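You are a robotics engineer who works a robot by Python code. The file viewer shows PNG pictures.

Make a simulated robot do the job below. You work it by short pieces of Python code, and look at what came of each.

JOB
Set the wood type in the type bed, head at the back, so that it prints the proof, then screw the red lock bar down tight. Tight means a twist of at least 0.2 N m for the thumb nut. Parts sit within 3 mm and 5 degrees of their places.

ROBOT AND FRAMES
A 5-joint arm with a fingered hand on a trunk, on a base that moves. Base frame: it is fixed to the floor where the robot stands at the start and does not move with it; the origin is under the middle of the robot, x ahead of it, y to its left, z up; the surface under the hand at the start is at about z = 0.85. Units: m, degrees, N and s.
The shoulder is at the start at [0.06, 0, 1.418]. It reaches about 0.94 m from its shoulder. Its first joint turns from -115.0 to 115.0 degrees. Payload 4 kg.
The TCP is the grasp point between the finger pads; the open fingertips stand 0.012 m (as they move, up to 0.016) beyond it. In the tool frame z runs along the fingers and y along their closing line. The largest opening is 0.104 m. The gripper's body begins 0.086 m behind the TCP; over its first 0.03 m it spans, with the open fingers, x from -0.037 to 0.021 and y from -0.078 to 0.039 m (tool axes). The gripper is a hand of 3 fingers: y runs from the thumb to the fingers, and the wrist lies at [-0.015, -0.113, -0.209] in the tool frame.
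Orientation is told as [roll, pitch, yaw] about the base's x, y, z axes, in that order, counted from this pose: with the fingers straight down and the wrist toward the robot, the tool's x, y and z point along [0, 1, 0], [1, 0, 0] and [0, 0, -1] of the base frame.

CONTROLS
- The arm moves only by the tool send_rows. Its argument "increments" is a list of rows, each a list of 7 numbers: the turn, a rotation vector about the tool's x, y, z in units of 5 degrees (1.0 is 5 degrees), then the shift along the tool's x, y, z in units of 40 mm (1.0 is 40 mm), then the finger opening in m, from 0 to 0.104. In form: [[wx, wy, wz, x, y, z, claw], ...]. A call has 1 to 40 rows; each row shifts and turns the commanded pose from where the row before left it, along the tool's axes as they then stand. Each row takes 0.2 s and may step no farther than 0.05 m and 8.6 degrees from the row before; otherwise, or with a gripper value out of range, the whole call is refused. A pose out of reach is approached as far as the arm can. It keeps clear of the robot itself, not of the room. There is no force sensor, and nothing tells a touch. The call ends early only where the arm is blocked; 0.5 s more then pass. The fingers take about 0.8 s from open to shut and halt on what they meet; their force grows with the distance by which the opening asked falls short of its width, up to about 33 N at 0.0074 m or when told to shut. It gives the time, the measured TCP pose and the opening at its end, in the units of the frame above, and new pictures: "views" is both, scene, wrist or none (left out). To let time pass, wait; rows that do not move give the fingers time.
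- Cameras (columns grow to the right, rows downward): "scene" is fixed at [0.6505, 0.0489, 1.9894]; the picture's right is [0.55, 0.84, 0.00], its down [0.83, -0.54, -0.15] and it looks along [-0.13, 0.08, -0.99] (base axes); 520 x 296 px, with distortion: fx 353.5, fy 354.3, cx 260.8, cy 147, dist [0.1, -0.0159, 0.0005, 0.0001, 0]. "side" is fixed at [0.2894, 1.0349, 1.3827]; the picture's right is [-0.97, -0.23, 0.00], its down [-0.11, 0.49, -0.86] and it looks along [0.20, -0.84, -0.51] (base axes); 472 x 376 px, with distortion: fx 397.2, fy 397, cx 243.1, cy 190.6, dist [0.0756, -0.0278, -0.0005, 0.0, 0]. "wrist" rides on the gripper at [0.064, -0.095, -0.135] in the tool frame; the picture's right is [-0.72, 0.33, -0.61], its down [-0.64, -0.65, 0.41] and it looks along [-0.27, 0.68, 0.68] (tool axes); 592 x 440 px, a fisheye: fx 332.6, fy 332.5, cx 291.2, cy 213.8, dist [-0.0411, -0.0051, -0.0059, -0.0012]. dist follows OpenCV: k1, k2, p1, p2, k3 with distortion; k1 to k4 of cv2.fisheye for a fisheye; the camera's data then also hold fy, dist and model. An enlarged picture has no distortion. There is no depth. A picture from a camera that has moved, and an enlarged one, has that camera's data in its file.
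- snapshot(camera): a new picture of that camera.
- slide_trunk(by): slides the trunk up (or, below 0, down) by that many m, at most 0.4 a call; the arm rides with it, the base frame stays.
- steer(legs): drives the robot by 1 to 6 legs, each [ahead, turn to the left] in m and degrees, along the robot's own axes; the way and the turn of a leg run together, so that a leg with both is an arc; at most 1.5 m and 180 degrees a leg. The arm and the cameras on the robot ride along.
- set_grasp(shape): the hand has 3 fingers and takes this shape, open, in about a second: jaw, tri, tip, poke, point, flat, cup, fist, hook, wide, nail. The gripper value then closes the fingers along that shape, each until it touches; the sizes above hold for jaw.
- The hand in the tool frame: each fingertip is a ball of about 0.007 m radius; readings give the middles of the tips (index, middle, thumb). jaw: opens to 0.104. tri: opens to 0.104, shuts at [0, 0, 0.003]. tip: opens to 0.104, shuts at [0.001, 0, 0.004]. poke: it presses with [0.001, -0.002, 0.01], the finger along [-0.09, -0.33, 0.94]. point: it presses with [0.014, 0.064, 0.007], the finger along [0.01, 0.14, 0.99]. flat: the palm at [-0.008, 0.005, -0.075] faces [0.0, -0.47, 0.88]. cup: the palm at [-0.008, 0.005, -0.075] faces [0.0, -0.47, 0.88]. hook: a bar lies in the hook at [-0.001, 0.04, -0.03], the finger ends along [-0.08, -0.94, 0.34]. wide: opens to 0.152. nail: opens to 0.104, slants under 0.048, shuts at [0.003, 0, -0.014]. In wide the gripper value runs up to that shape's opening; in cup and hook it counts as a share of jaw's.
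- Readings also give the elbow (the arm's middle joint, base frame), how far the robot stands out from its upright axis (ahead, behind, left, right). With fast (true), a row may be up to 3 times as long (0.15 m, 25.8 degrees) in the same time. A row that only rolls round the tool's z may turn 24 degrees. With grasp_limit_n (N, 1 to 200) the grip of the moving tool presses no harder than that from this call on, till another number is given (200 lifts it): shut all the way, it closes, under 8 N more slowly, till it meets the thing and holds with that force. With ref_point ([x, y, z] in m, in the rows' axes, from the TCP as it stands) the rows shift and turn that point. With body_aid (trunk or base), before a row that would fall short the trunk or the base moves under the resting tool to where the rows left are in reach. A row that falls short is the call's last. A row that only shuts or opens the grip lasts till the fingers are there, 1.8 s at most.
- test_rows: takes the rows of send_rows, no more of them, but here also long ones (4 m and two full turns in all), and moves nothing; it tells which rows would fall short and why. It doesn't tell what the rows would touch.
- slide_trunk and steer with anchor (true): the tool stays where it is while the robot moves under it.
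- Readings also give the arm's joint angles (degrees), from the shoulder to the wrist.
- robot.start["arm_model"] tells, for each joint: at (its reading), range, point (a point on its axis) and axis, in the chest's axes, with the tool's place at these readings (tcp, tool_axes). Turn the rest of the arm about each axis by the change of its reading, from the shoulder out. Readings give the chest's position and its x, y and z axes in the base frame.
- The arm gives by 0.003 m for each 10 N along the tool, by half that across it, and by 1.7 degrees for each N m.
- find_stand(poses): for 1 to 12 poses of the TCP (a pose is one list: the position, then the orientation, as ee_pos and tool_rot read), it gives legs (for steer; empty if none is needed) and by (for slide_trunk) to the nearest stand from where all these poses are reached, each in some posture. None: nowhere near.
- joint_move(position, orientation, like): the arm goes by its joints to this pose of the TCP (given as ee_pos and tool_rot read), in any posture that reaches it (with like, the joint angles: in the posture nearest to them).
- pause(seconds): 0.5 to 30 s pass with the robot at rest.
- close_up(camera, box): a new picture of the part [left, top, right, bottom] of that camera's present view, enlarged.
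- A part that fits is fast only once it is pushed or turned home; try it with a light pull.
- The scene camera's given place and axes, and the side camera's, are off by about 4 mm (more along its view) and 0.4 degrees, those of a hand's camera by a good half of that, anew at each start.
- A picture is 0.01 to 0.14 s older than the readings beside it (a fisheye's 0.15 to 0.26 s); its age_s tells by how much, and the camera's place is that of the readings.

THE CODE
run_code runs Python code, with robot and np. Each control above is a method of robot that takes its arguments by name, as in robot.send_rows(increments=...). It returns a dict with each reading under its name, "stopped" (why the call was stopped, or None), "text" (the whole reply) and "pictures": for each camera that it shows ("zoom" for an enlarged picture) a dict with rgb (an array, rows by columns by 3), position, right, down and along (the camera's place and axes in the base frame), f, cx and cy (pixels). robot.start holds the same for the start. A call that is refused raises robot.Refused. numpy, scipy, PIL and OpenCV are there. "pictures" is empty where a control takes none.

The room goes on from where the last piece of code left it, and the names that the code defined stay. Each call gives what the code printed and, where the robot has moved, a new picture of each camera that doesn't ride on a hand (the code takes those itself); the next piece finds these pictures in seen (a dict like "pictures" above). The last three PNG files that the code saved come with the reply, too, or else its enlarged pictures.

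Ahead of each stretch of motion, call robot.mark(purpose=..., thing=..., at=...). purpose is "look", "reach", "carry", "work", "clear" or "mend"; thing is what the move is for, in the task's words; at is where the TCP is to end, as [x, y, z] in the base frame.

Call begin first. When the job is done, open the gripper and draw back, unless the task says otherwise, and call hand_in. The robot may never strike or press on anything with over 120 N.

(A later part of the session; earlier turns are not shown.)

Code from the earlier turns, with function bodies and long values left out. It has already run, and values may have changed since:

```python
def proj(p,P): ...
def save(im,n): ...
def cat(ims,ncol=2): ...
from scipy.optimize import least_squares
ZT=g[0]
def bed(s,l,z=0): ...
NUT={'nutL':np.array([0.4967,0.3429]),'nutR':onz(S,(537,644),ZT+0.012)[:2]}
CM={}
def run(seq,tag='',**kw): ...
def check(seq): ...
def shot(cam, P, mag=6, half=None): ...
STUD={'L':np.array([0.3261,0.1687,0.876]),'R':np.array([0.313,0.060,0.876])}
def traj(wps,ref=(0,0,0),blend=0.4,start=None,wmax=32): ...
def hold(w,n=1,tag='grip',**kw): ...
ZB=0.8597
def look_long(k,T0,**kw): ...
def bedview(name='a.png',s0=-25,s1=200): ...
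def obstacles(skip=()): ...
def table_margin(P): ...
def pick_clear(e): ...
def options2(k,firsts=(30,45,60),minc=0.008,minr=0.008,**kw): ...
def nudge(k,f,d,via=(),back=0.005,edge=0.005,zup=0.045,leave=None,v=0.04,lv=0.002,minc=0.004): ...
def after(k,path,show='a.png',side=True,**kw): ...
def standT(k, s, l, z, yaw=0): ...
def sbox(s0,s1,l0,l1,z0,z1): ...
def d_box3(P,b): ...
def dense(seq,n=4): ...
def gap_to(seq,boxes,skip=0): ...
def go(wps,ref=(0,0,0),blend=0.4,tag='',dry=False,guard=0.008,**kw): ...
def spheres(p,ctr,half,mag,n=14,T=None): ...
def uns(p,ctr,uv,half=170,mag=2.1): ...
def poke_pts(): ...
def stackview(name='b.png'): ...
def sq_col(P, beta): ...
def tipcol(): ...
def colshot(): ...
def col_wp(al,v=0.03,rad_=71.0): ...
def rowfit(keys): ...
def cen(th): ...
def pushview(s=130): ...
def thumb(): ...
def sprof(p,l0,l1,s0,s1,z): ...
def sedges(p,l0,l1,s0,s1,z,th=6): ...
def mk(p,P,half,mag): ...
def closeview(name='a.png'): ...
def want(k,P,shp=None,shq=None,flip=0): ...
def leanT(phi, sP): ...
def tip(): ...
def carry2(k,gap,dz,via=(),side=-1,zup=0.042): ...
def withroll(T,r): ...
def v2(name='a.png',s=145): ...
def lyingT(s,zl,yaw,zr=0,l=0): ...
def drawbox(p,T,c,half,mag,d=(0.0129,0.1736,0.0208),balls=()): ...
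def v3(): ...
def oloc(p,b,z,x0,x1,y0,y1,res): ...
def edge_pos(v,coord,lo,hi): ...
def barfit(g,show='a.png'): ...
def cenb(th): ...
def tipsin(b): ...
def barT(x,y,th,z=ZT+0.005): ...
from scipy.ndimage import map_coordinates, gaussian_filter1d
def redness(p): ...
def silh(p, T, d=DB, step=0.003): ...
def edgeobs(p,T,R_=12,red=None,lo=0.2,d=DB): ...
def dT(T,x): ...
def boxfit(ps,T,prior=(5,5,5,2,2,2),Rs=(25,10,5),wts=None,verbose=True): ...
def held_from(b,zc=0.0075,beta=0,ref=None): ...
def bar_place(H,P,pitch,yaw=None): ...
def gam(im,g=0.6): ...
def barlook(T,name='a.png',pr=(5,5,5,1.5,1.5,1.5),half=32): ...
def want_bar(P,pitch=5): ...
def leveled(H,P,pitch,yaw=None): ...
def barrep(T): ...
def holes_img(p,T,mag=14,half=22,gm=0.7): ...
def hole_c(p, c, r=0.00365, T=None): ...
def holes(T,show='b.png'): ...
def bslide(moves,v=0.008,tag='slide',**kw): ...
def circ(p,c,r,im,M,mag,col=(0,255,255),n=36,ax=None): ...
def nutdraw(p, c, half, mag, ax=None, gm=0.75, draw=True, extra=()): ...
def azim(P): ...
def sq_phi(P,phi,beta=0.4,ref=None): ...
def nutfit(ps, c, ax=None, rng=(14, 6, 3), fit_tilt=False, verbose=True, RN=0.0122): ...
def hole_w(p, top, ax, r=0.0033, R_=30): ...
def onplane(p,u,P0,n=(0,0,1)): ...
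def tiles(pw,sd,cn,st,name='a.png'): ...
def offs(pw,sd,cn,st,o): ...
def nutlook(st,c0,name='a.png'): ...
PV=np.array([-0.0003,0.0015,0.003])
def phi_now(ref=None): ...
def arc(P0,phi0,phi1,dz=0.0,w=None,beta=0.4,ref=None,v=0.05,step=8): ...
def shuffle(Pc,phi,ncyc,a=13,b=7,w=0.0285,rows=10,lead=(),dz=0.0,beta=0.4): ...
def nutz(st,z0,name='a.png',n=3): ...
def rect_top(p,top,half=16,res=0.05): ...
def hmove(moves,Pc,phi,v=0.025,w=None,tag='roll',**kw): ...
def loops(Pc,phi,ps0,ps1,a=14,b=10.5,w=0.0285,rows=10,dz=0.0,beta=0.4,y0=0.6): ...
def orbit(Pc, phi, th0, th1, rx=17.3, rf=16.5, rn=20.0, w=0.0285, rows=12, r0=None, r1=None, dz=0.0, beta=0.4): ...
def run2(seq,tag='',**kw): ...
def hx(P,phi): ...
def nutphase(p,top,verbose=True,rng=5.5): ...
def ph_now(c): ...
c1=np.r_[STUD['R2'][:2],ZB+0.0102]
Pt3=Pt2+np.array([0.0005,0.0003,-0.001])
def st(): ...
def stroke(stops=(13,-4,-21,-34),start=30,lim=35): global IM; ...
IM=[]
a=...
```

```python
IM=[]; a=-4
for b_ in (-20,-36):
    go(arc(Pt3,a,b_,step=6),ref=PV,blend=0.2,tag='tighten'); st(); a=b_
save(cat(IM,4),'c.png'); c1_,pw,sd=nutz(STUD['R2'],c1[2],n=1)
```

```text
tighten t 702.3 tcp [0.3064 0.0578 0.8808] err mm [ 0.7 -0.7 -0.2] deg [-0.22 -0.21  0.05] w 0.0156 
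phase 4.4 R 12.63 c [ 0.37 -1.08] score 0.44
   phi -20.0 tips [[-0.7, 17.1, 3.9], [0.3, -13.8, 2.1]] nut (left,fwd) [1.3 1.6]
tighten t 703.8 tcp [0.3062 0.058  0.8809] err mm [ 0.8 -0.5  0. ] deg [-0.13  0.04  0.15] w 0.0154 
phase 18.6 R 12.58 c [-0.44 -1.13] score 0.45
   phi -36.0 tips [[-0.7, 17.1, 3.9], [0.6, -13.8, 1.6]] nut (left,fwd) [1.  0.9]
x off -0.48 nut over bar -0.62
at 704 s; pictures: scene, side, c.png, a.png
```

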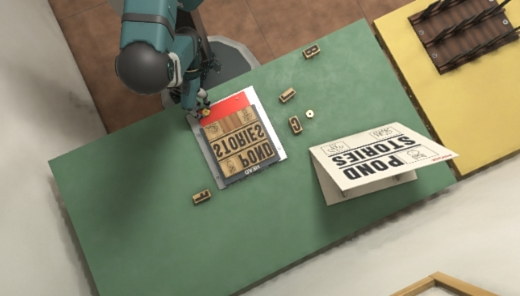

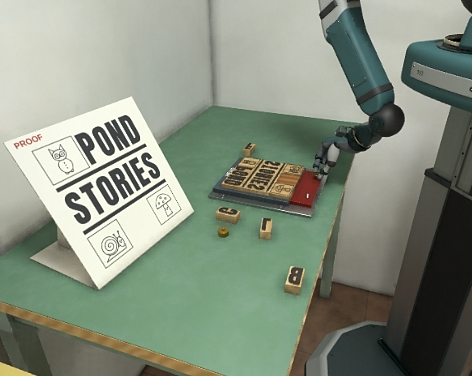

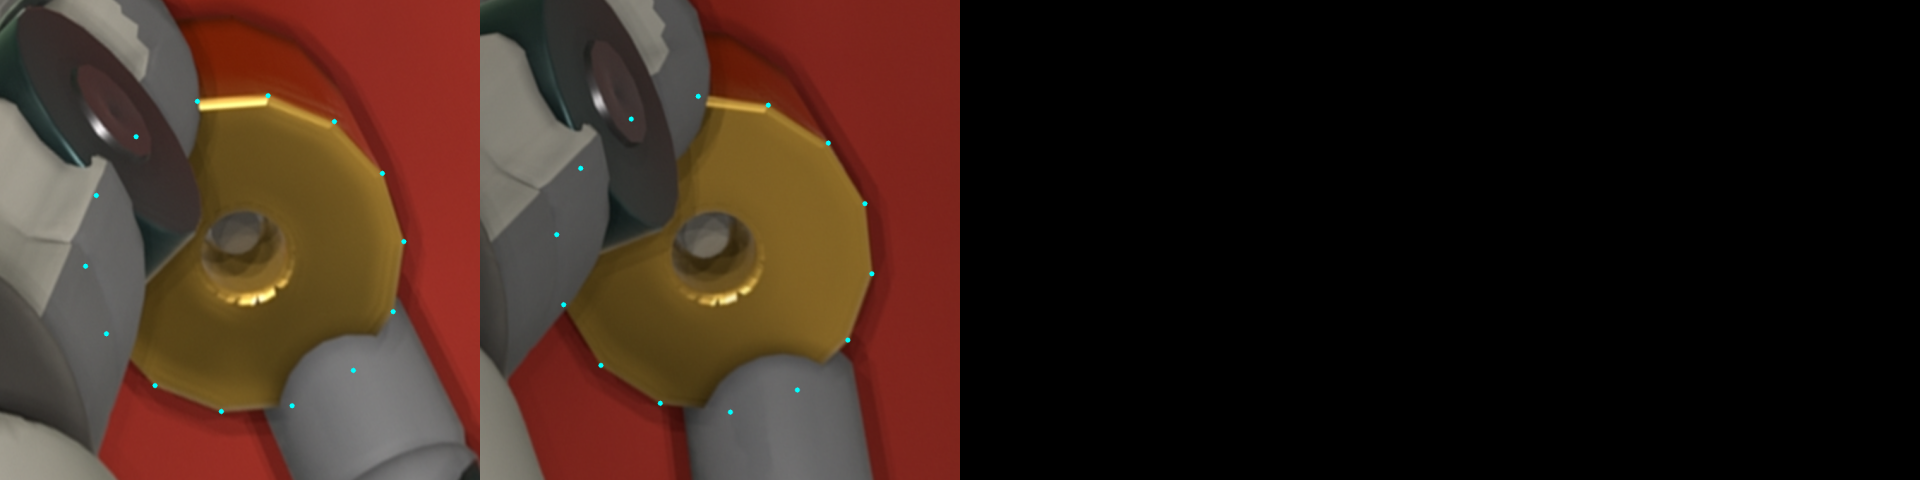

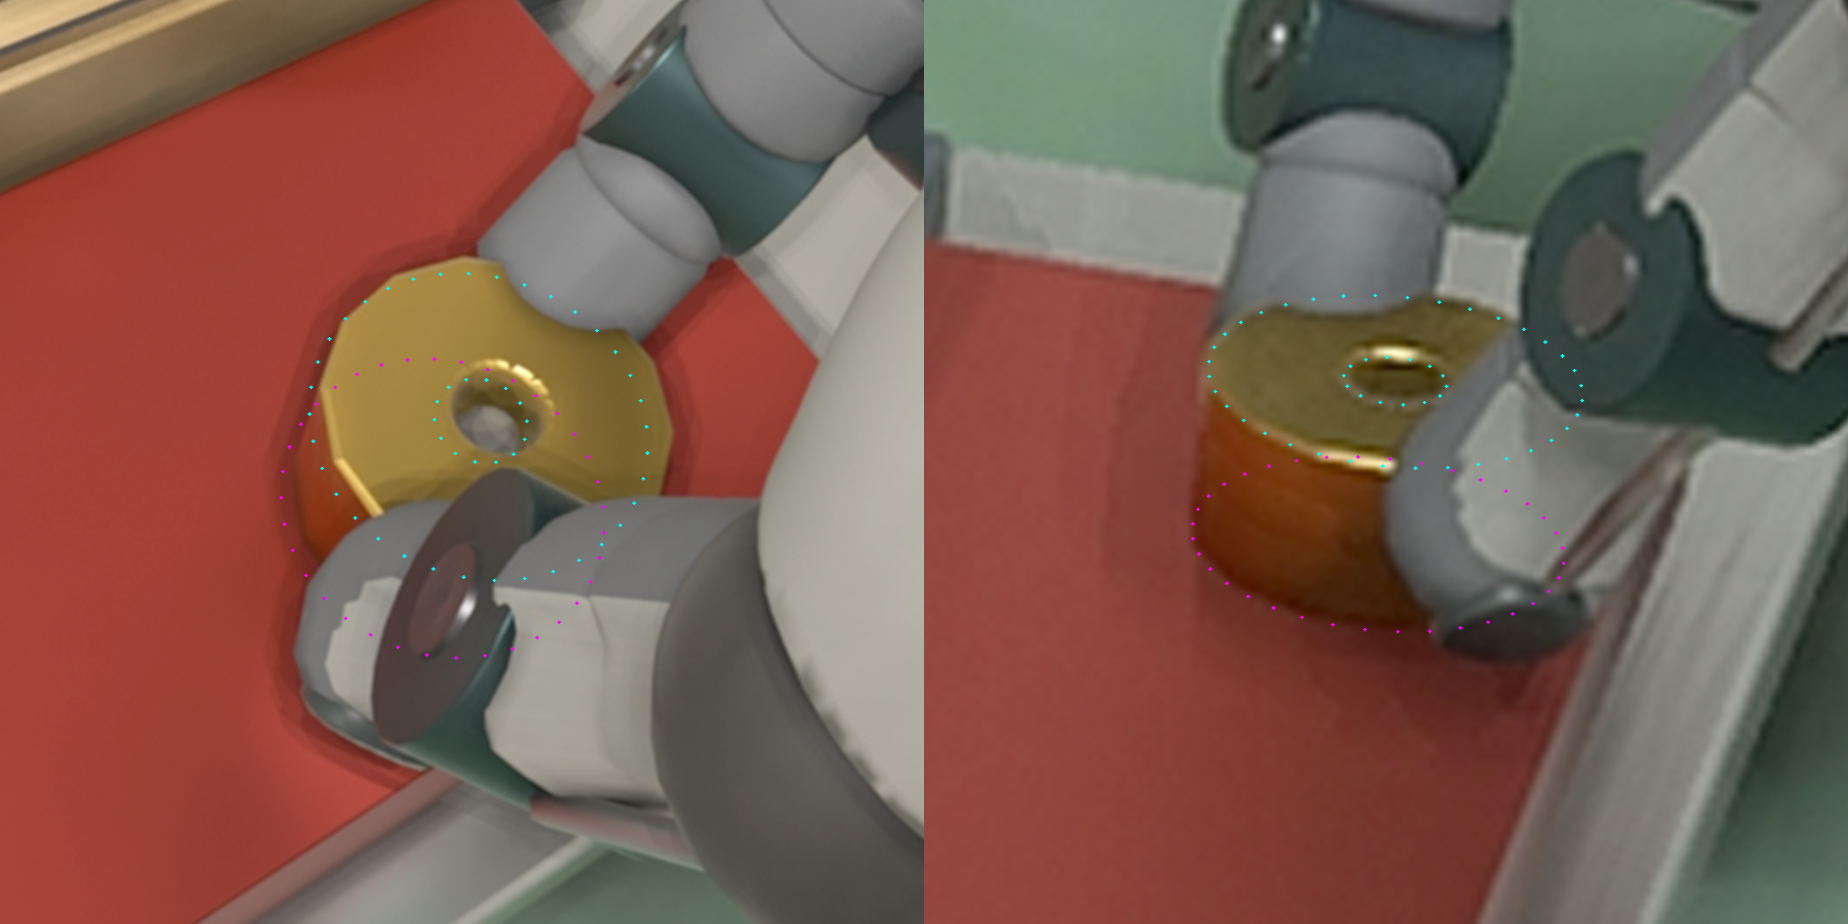

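```python
def stroke(stops,start=28,lim=40):
    global IM; IM=[]
    ph=phi_now(); seq=[(CM['p'],CM['R'],0.034)]*2+traj(arc(Pt3,ph,start,w=0.034),PV,0.3,wmax=38); check(seq); run(seq,'swing back'); st()
    nutz(Pt3*0+STN,c1[2],n=3)
    hold(0.0,2,grasp_limit_n=lim); st(); a=start
    for b_ in stops:
        go(arc(Pt3,a,b_,step=6),ref=PV,blend=0.2,tag='tighten'); st(); a=b_
    save(cat(IM,4),'c.png')
STN=STUD['R2']
stroke((10,-8,-26))
```

```text
swing back t 707.9 tcp [0.3048 0.0593 0.8821] err mm [-0.7  0.3  1.4] deg [-0.12  0.    0.15] w 0.0326 
phase 18.8 R 12.51 c [0.43 1.38] score 0.77
   phi 28.0 tips [[-0.4, 24.2, 4.4], [-0.2, -24.8, 2.3]] nut (left,fwd) [2.1 2.1]
x off -0.09 nut over bar -0.25
grip t 709.8 tcp [0.3067 0.059  0.88  ] err mm [ 1.2 -0.  -0.7] deg [-0.12  0.    0.05] w 0.0197 
phase 23.4 R 12.78 c [0.4  1.23] score 0.35
   phi 28.0 tips [[0.4, 17.6, 2.6], [1.0, -13.8, 2.7]] nut (left,fwd) [2. 2.]
tighten t 711.3 tcp [0.3073 0.06   0.8801] err mm [ 1.5  1.2 -0.9] deg [ 0.06 -0.23  0.25] w 0.0195 
phase 21.2 R 12.7 c [-0.08 -1.2 ] score 0.44
   phi 10.0 tips [[0.8, 17.0, 3.0], [-2.2, -14.2, 2.3]] nut (left,fwd) [0.  1.7]
tighten t 712.8 tcp [0.3064 0.0575 0.8801] err mm [ 0.6 -1.1 -0.9] deg [-0.08 -0.19 -0.15] w 0.0205 
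phase 0.9 R 12.64 c [ 1.29 -0.51] score 0.43
   phi -8.0 tips [[4.6, 18.2, 4.0], [1.3, -13.6, 1.9]] nut (left,fwd) [2.  2.3]
tighten t 714.3 tcp [0.3062 0.0592 0.8801] err mm [ 0.6  0.7 -0.9] deg [-0.02  0.03  0.15] w 0.0188 
phase 4.3 R 12.62 c [ 0.55 -2.18] score 0.42
   phi -26.0 tips [[-0.4, 18.3, 2.8], [2.2, -13.1, 1.8]] nut (left,fwd) [1.  2.5]
at 714 s; pictures: scene, side, a.png, c.png
```

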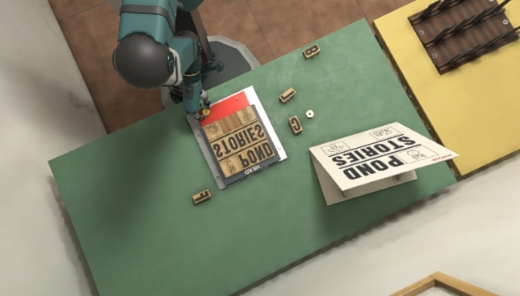

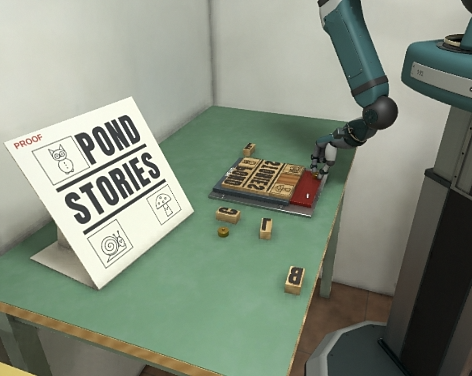

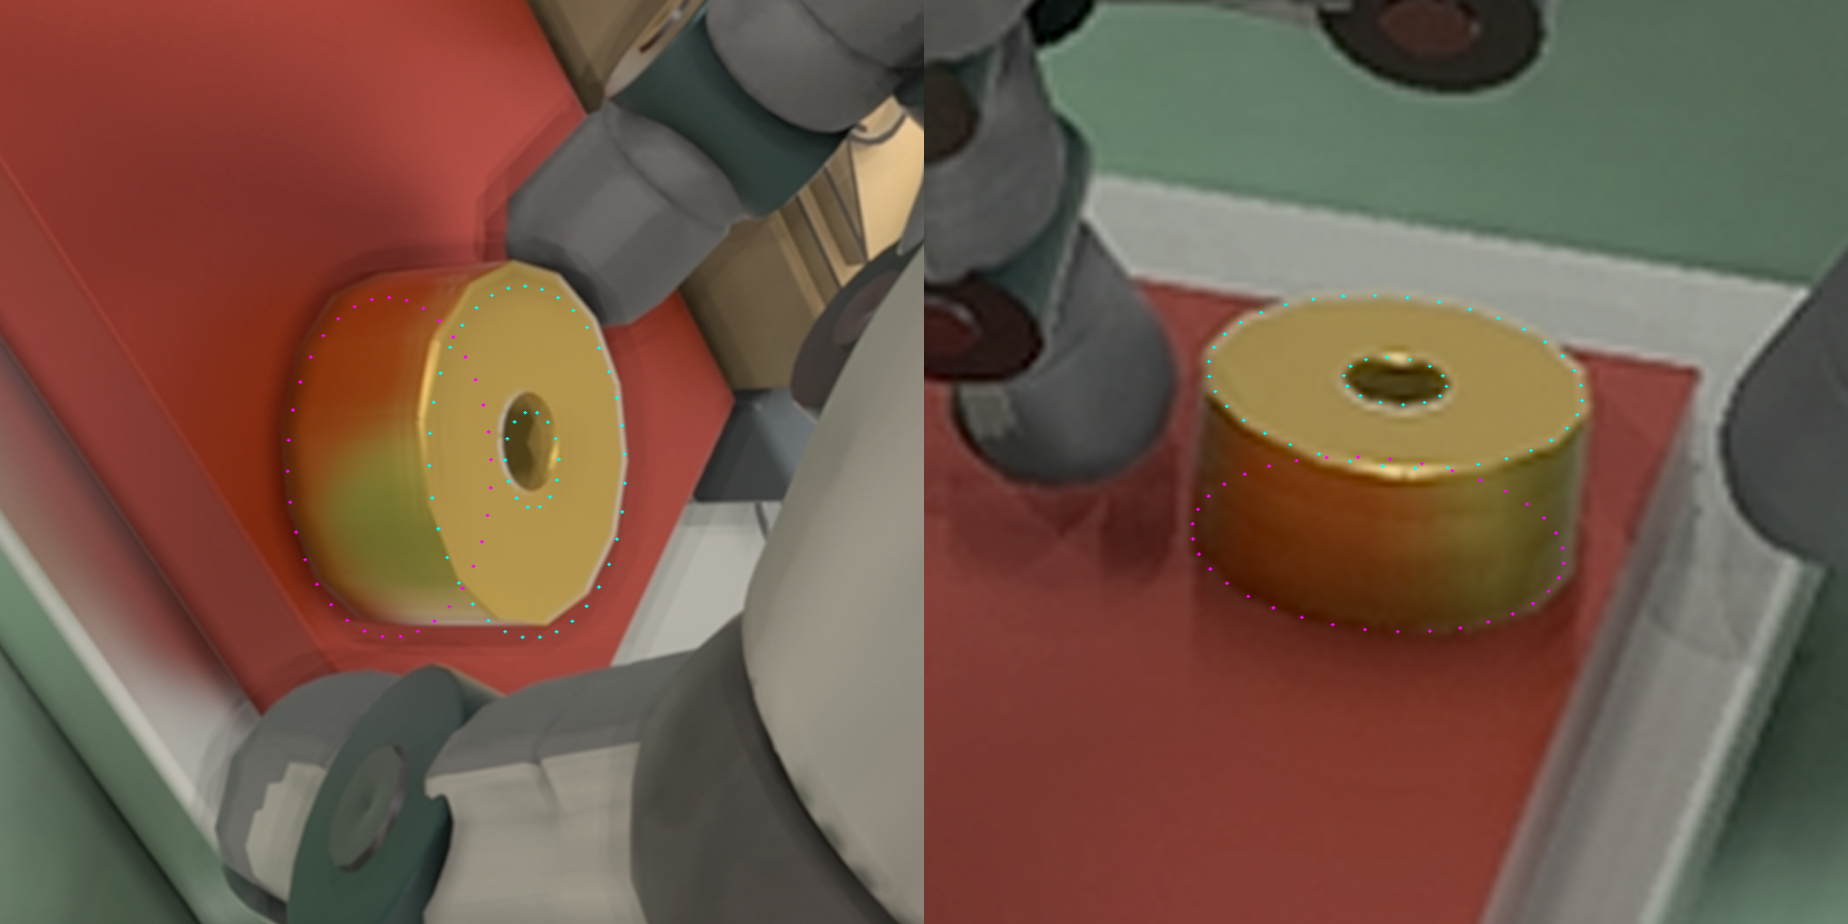

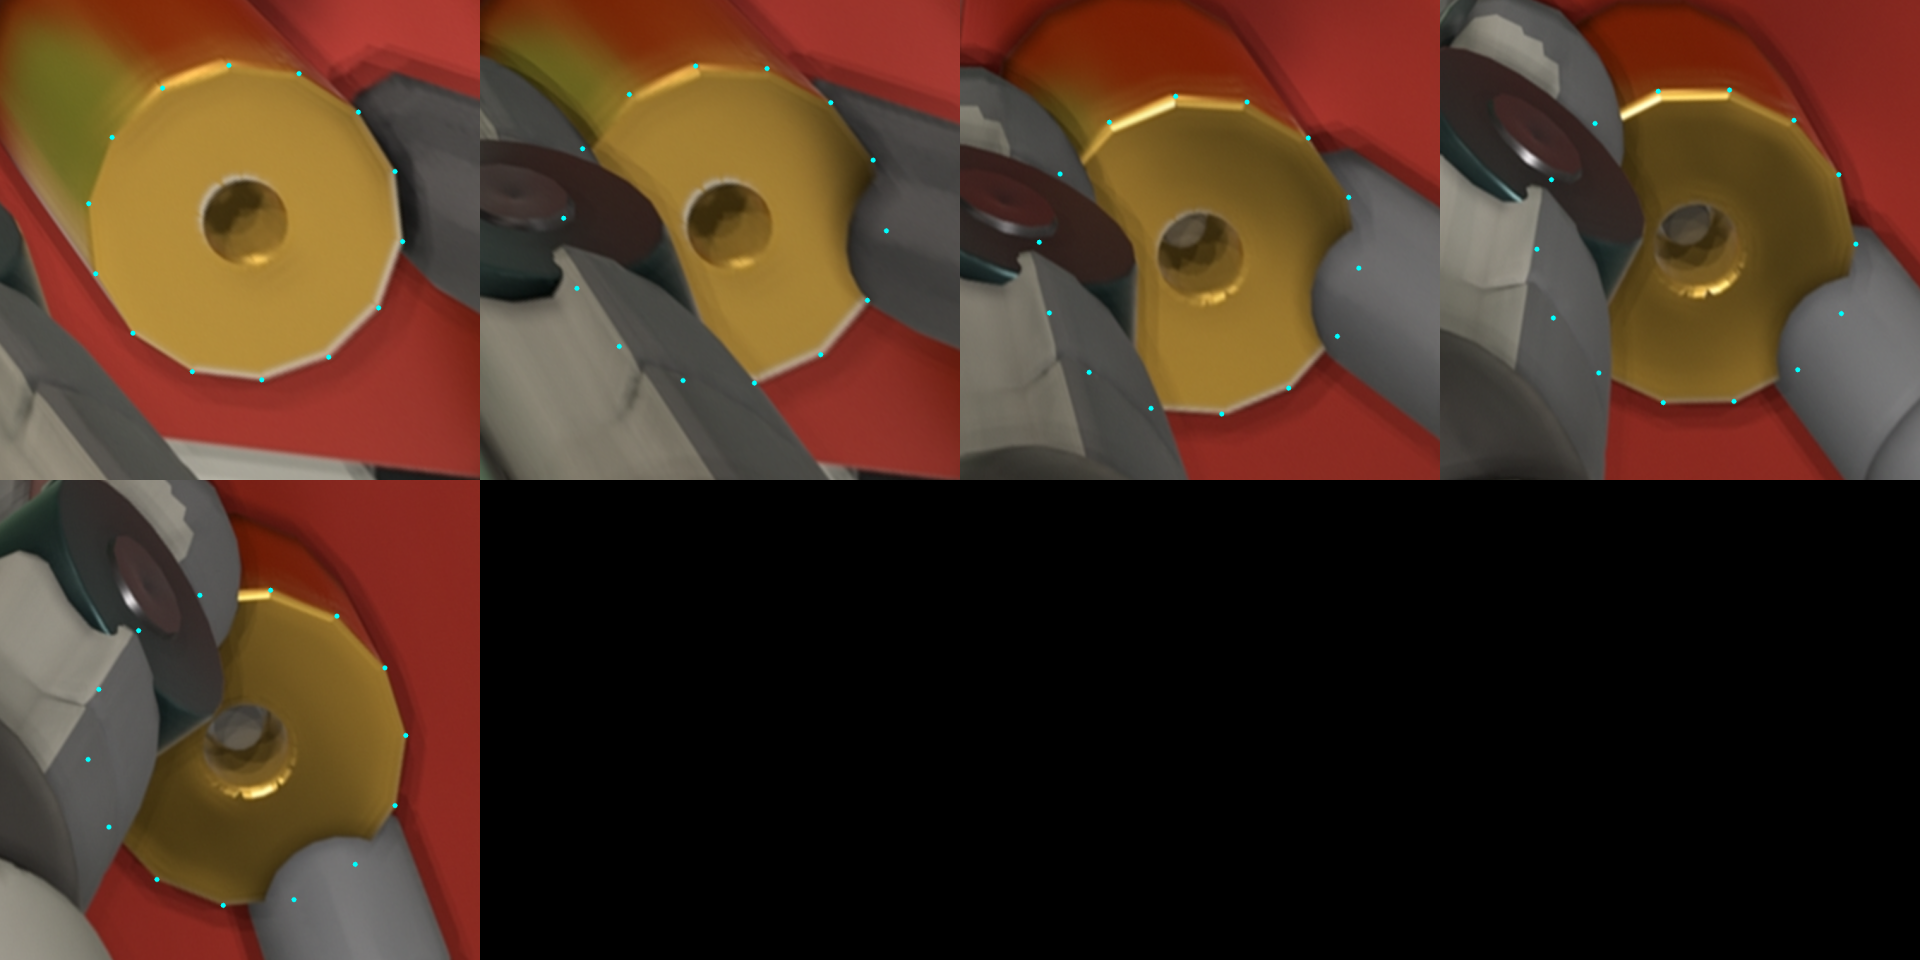

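```python
def avg(cam,P,n=5):
    p=shot(cam,P); p['rgb']=np.mean([p['rgb']]+[shot(cam,P)['rgb'] for _ in range(n-1)],0).astype(np.uint8); return p
c=np.r_[NUT['nutL'],ZT]; a=avg('scene',c); d=avg('side',c); top=c+[0,0,0.012]
ua,ud=hole_w(a,top,np.eye(3),R_=6),hole_w(d,top,np.eye(3),R_=6)
r=least_squares(lambda x:np.r_[proj(a,top+x/1000)-ua,proj(d,top+x/1000)-ud],np.zeros(3)); print('left nut top',r.x.round(2),r.fun.round(2)); NL=c+r.x/1000
sb=np.r_[STUD['L2'][:2],ZB+0.010]; d2=avg('side',sb); im,M=mk(d2,sb,30,15); circ(d2,sb,0.00365,im,M,15,n=24); circ(d2,STUD['L2'],0.00215,im,M,15,n=12)
save(cat([nutdraw(d,NL,60,7.5),im],2),'a.png')
# the bar's top and its left end, from the side
def zprof(p,s,l,z0,z1):
    zs=np.arange(z0,z1,0.05); v=np.mean([map_coordinates(p['rgb'][...,k].astype(float),proj(p,np.array([bed(s_,l,ZB+z/1000) for z in zs])).T[::-1],order=1)*w for s_ in np.arange(s-15,s+15,1.) for k,w in((0,1),(1,1))],0); return zs,v
d3=avg('side',bed(210,87,ZB+0.005)); zs,v=zprof(d3,210,86.9,-3,13); g=gaussian_filter1d(v,3,order=1); from scipy.signal import find_peaks
print([(round(zs[i],2),round(g[i]*20,1)) for i in find_peaks(np.abs(g),height=0.3)[0]])
```

```text
left nut top [-0.21  0.45 -0.15] [ 0.03  0.02  0.02 -0.  ]
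[(np.float64(-2.7), np.float64(-9.1)), (np.float64(-1.85), np.float64(-7.7)), (np.float64(-0.0), np.float64(-16.2)), (np.float64(0.9), np.float64(7.8)), (np.float64(9.2), np.float64(86.8)), (np.float64(9.95), np.float64(-63.1))]
at 714 s; pictures: a.png
```

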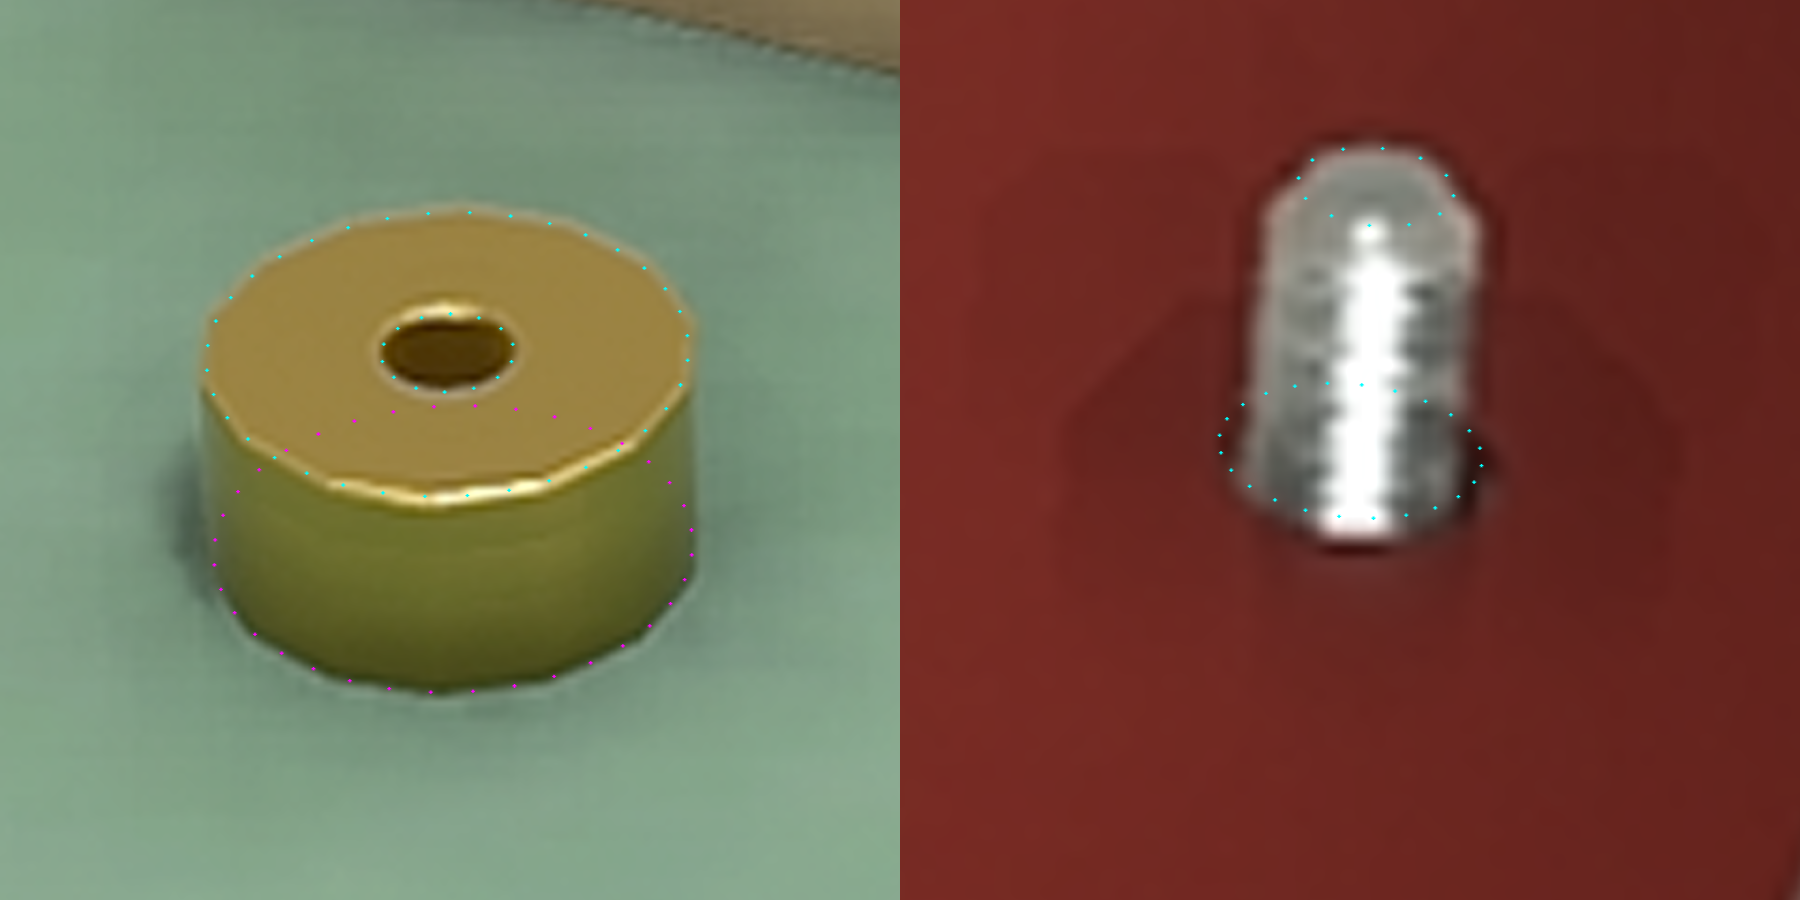

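```python
stroke((14,0,-14,-28))
```

```text
swing back t 718.1 tcp [0.3061 0.0589 0.8803] err mm [ 0.6 -0.1 -0.4] deg [-0.12 -0.1  -0.05] w 0.0364 
phase 4.9 R 12.5 c [0.15 1.48] score 0.76
   phi 28.0 tips [[0.1, 24.1, 4.1], [-0.2, -25.3, 3.6]] nut (left,fwd) [2.2 1.8]
x off -0.14 nut over bar -0.3
grip t 720.0 tcp [0.3059 0.0579 0.8804] err mm [ 0.4 -1.1 -0.3] deg [-0.03 -0.3  -0.05] w 0.0195 
phase 12.0 R 12.77 c [-0.36  0.65] score 0.36
   phi 28.0 tips [[0.0, 16.8, 3.4], [0.6, -14.4, 2.1]] nut (left,fwd) [1.4 1.3]
tighten t 721.3 tcp [0.3086 0.0597 0.8806] err mm [ 2.9  0.9 -0.3] deg [-0.23 -0.35  0.15] w 0.0185 
phase 9.4 R 12.59 c [-0.36 -1.06] score 0.42
   phi 14.0 tips [[0.7, 16.9, 3.1], [-2.4, -13.7, 1.8]] nut (left,fwd) [-0.   1.4]
tighten t 722.4 tcp [0.3089 0.0599 0.8806] err mm [ 3.1  1.2 -0.4] deg [-0.23 -0.1   0.55] w 0.0187 
phase 23.6 R 12.48 c [-0.53 -2.27] score 0.44
   phi -0.0 tips [[0.7, 16.9, 3.1], [-2.4, -13.7, 1.8]] nut (left,fwd) [-0.8  1.8]
tighten t 723.6 tcp [0.3085 0.0594 0.8806] err mm [ 2.7  0.9 -0.4] deg [ 0.17 -0.16  0.35] w 0.019 
phase 10.3 R 12.65 c [-0.58 -1.9 ] score 0.43
   phi -14.0 tips [[0.7, 16.9, 3.1], [-0.8, -14.6, 2.8]] nut (left,fwd) [-0.1  1.7]
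tighten t 724.6 tcp [0.3086 0.0599 0.8805] err mm [ 3.   1.4 -0.5] deg [-0.2  -0.07  0.75] w 0.019 
phase 25.4 R 12.55 c [-1.26 -2.84] score 0.44
   phi -28.0 tips [[0.7, 16.9, 3.1], [-0.8, -14.6, 2.8]] nut (left,fwd) [-0.8  2.1]
at 725 s; pictures: scene, side, a.png, c.png
```

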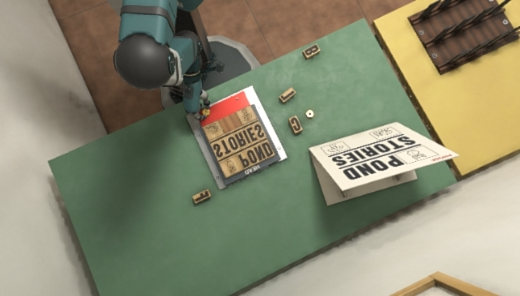

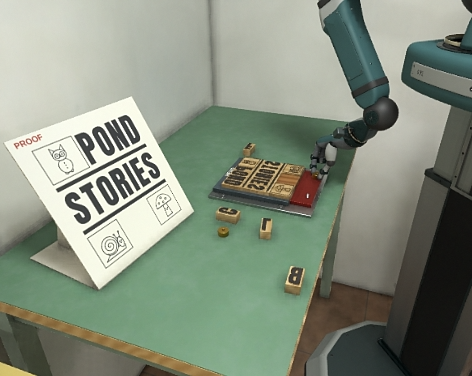

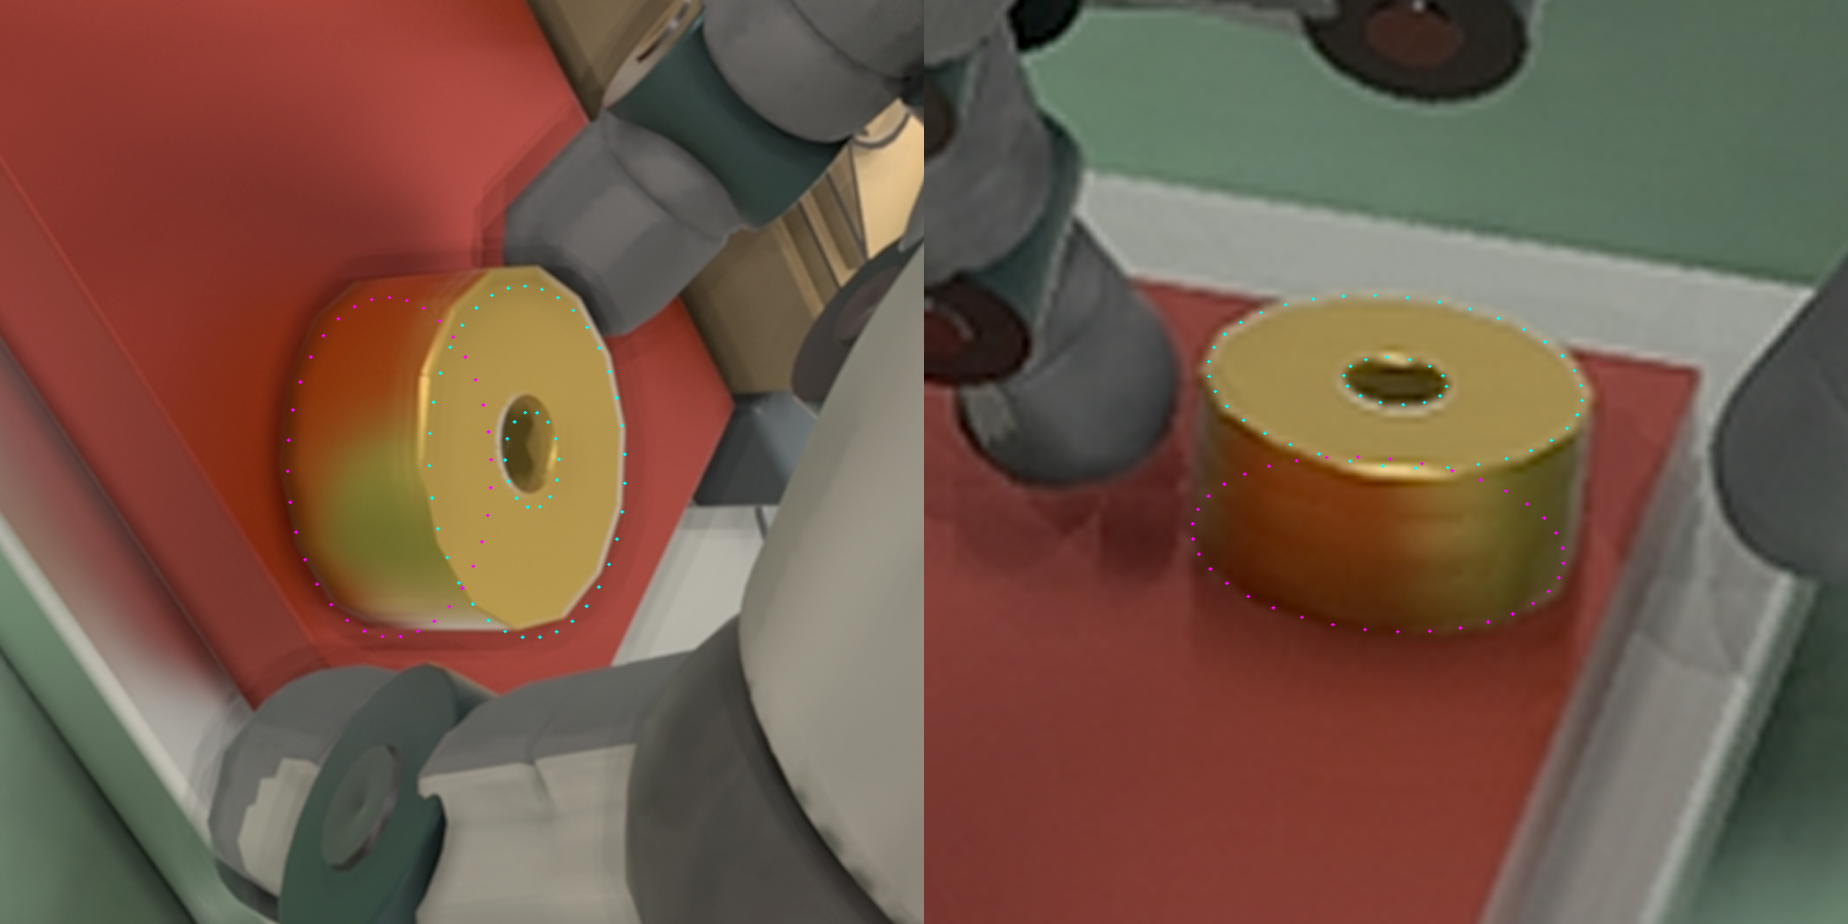

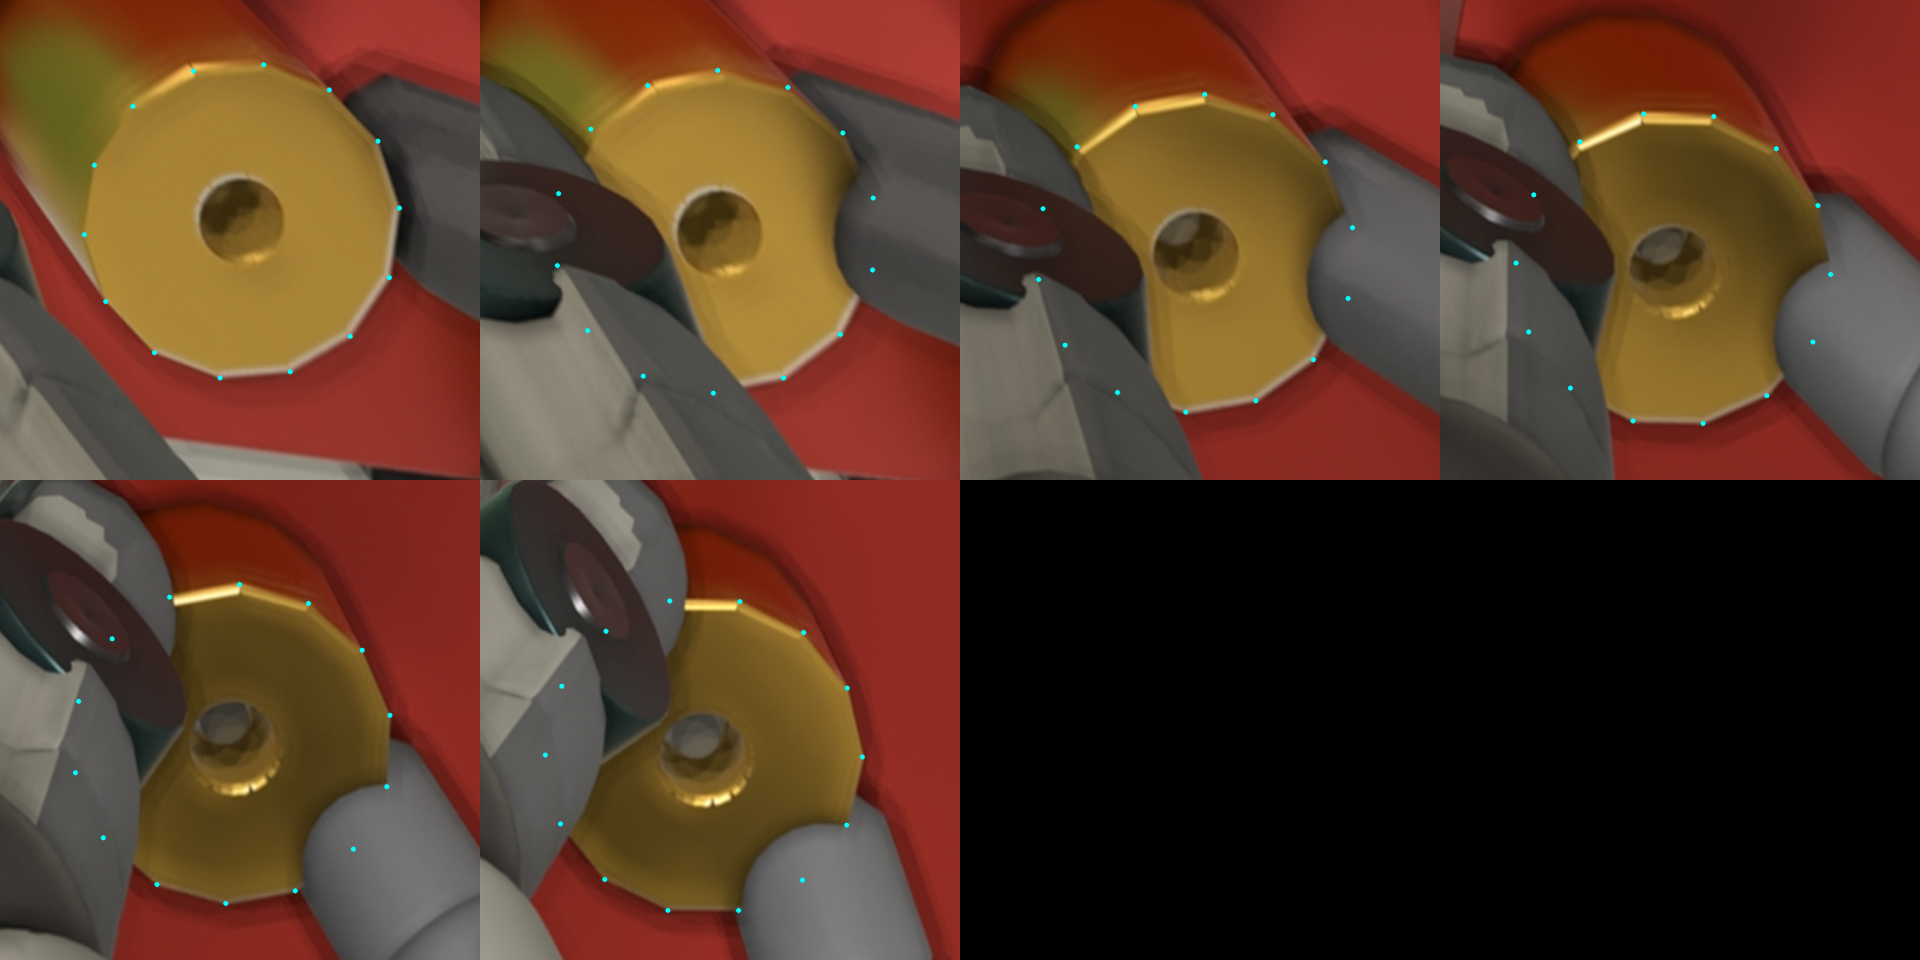

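```python
ex,ey=hx(Pt3,28); Pt3=Pt3+ex*0.0012
stroke((14,0,-14,-28))
```

```text
swing back t 728.3 tcp [0.3056 0.0603 0.8803] err mm [ 0.1  0.1 -0.4] deg [-0.02  0.1   0.14] w 0.0357 
phase 2.6 R 12.53 c [1.1  1.05] score 0.76
   phi 28.0 tips [[0.9, 24.7, 4.1], [-0.4, -24.8, 2.9]] nut (left,fwd) [0.6 2.8]
x off -0.19 nut over bar -0.34
grip t 730.4 tcp [0.3067 0.0596 0.8801] err mm [ 1.2 -0.6 -0.6] deg [-0.03 -0.1   0.24] w 0.0184 
phase 2.9 R 12.44 c [0.56 0.37] score 0.34
   phi 28.0 tips [[0.4, 17.6, 3.0], [-0.3, -12.7, 2.0]] nut (left,fwd) [-0.1  2.2]
tighten t 732.2 tcp [0.3067 0.0615 0.8814] err mm [0.9 1.5 0.5] deg [ 0.18 -0.36  0.04] w 0.0177 
phase 1.0 R 12.68 c [-0.11 -1.59] score 0.4
   phi 14.0 tips [[1.6, 16.7, 3.4], [-3.5, -13.1, 1.7]] nut (left,fwd) [-1.6  2.1]
tighten t 733.5 tcp [0.3075 0.0627 0.8798] err mm [ 1.6  2.8 -1.2] deg [-0.09 -0.07  0.54] w 0.018 
phase 0.9 R 12.65 c [-0.36 -3.76] score 0.45
   phi -0.0 tips [[1.1, 17.5, 3.4], [-6.1, -13.1, 2.3]] nut (left,fwd) [-3.1  3.2]
tighten t 734.7 tcp [0.316  0.0583 0.8788] err mm [10.2 -1.4 -2.2] deg [-0.38 -0.32  0.44] w 0.0172 
phase 1.0 R 12.64 c [-8.5   0.13] score 0.44
   phi -14.0 tips [[2.4, 9.2, 0.5], [12.6, 16.1, -10.0]] nut (left,fwd) [-5.  -4.7]
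tighten t 738.2 tcp [0.3143 0.0528 0.879 ] err mm [ 8.7 -6.9 -2. ] deg [-0.5  -0.15  0.24] w 0.0166 
phase 1.7 R 12.53 c [-6.95  4.66] score 0.46
   phi -28.0 tips [[1.1, 8.8, 2.1], [11.2, 15.9, -10.4]] nut (left,fwd) [-2.2 -6.3]
at 739 s; pictures: scene, side, a.png, c.png
```

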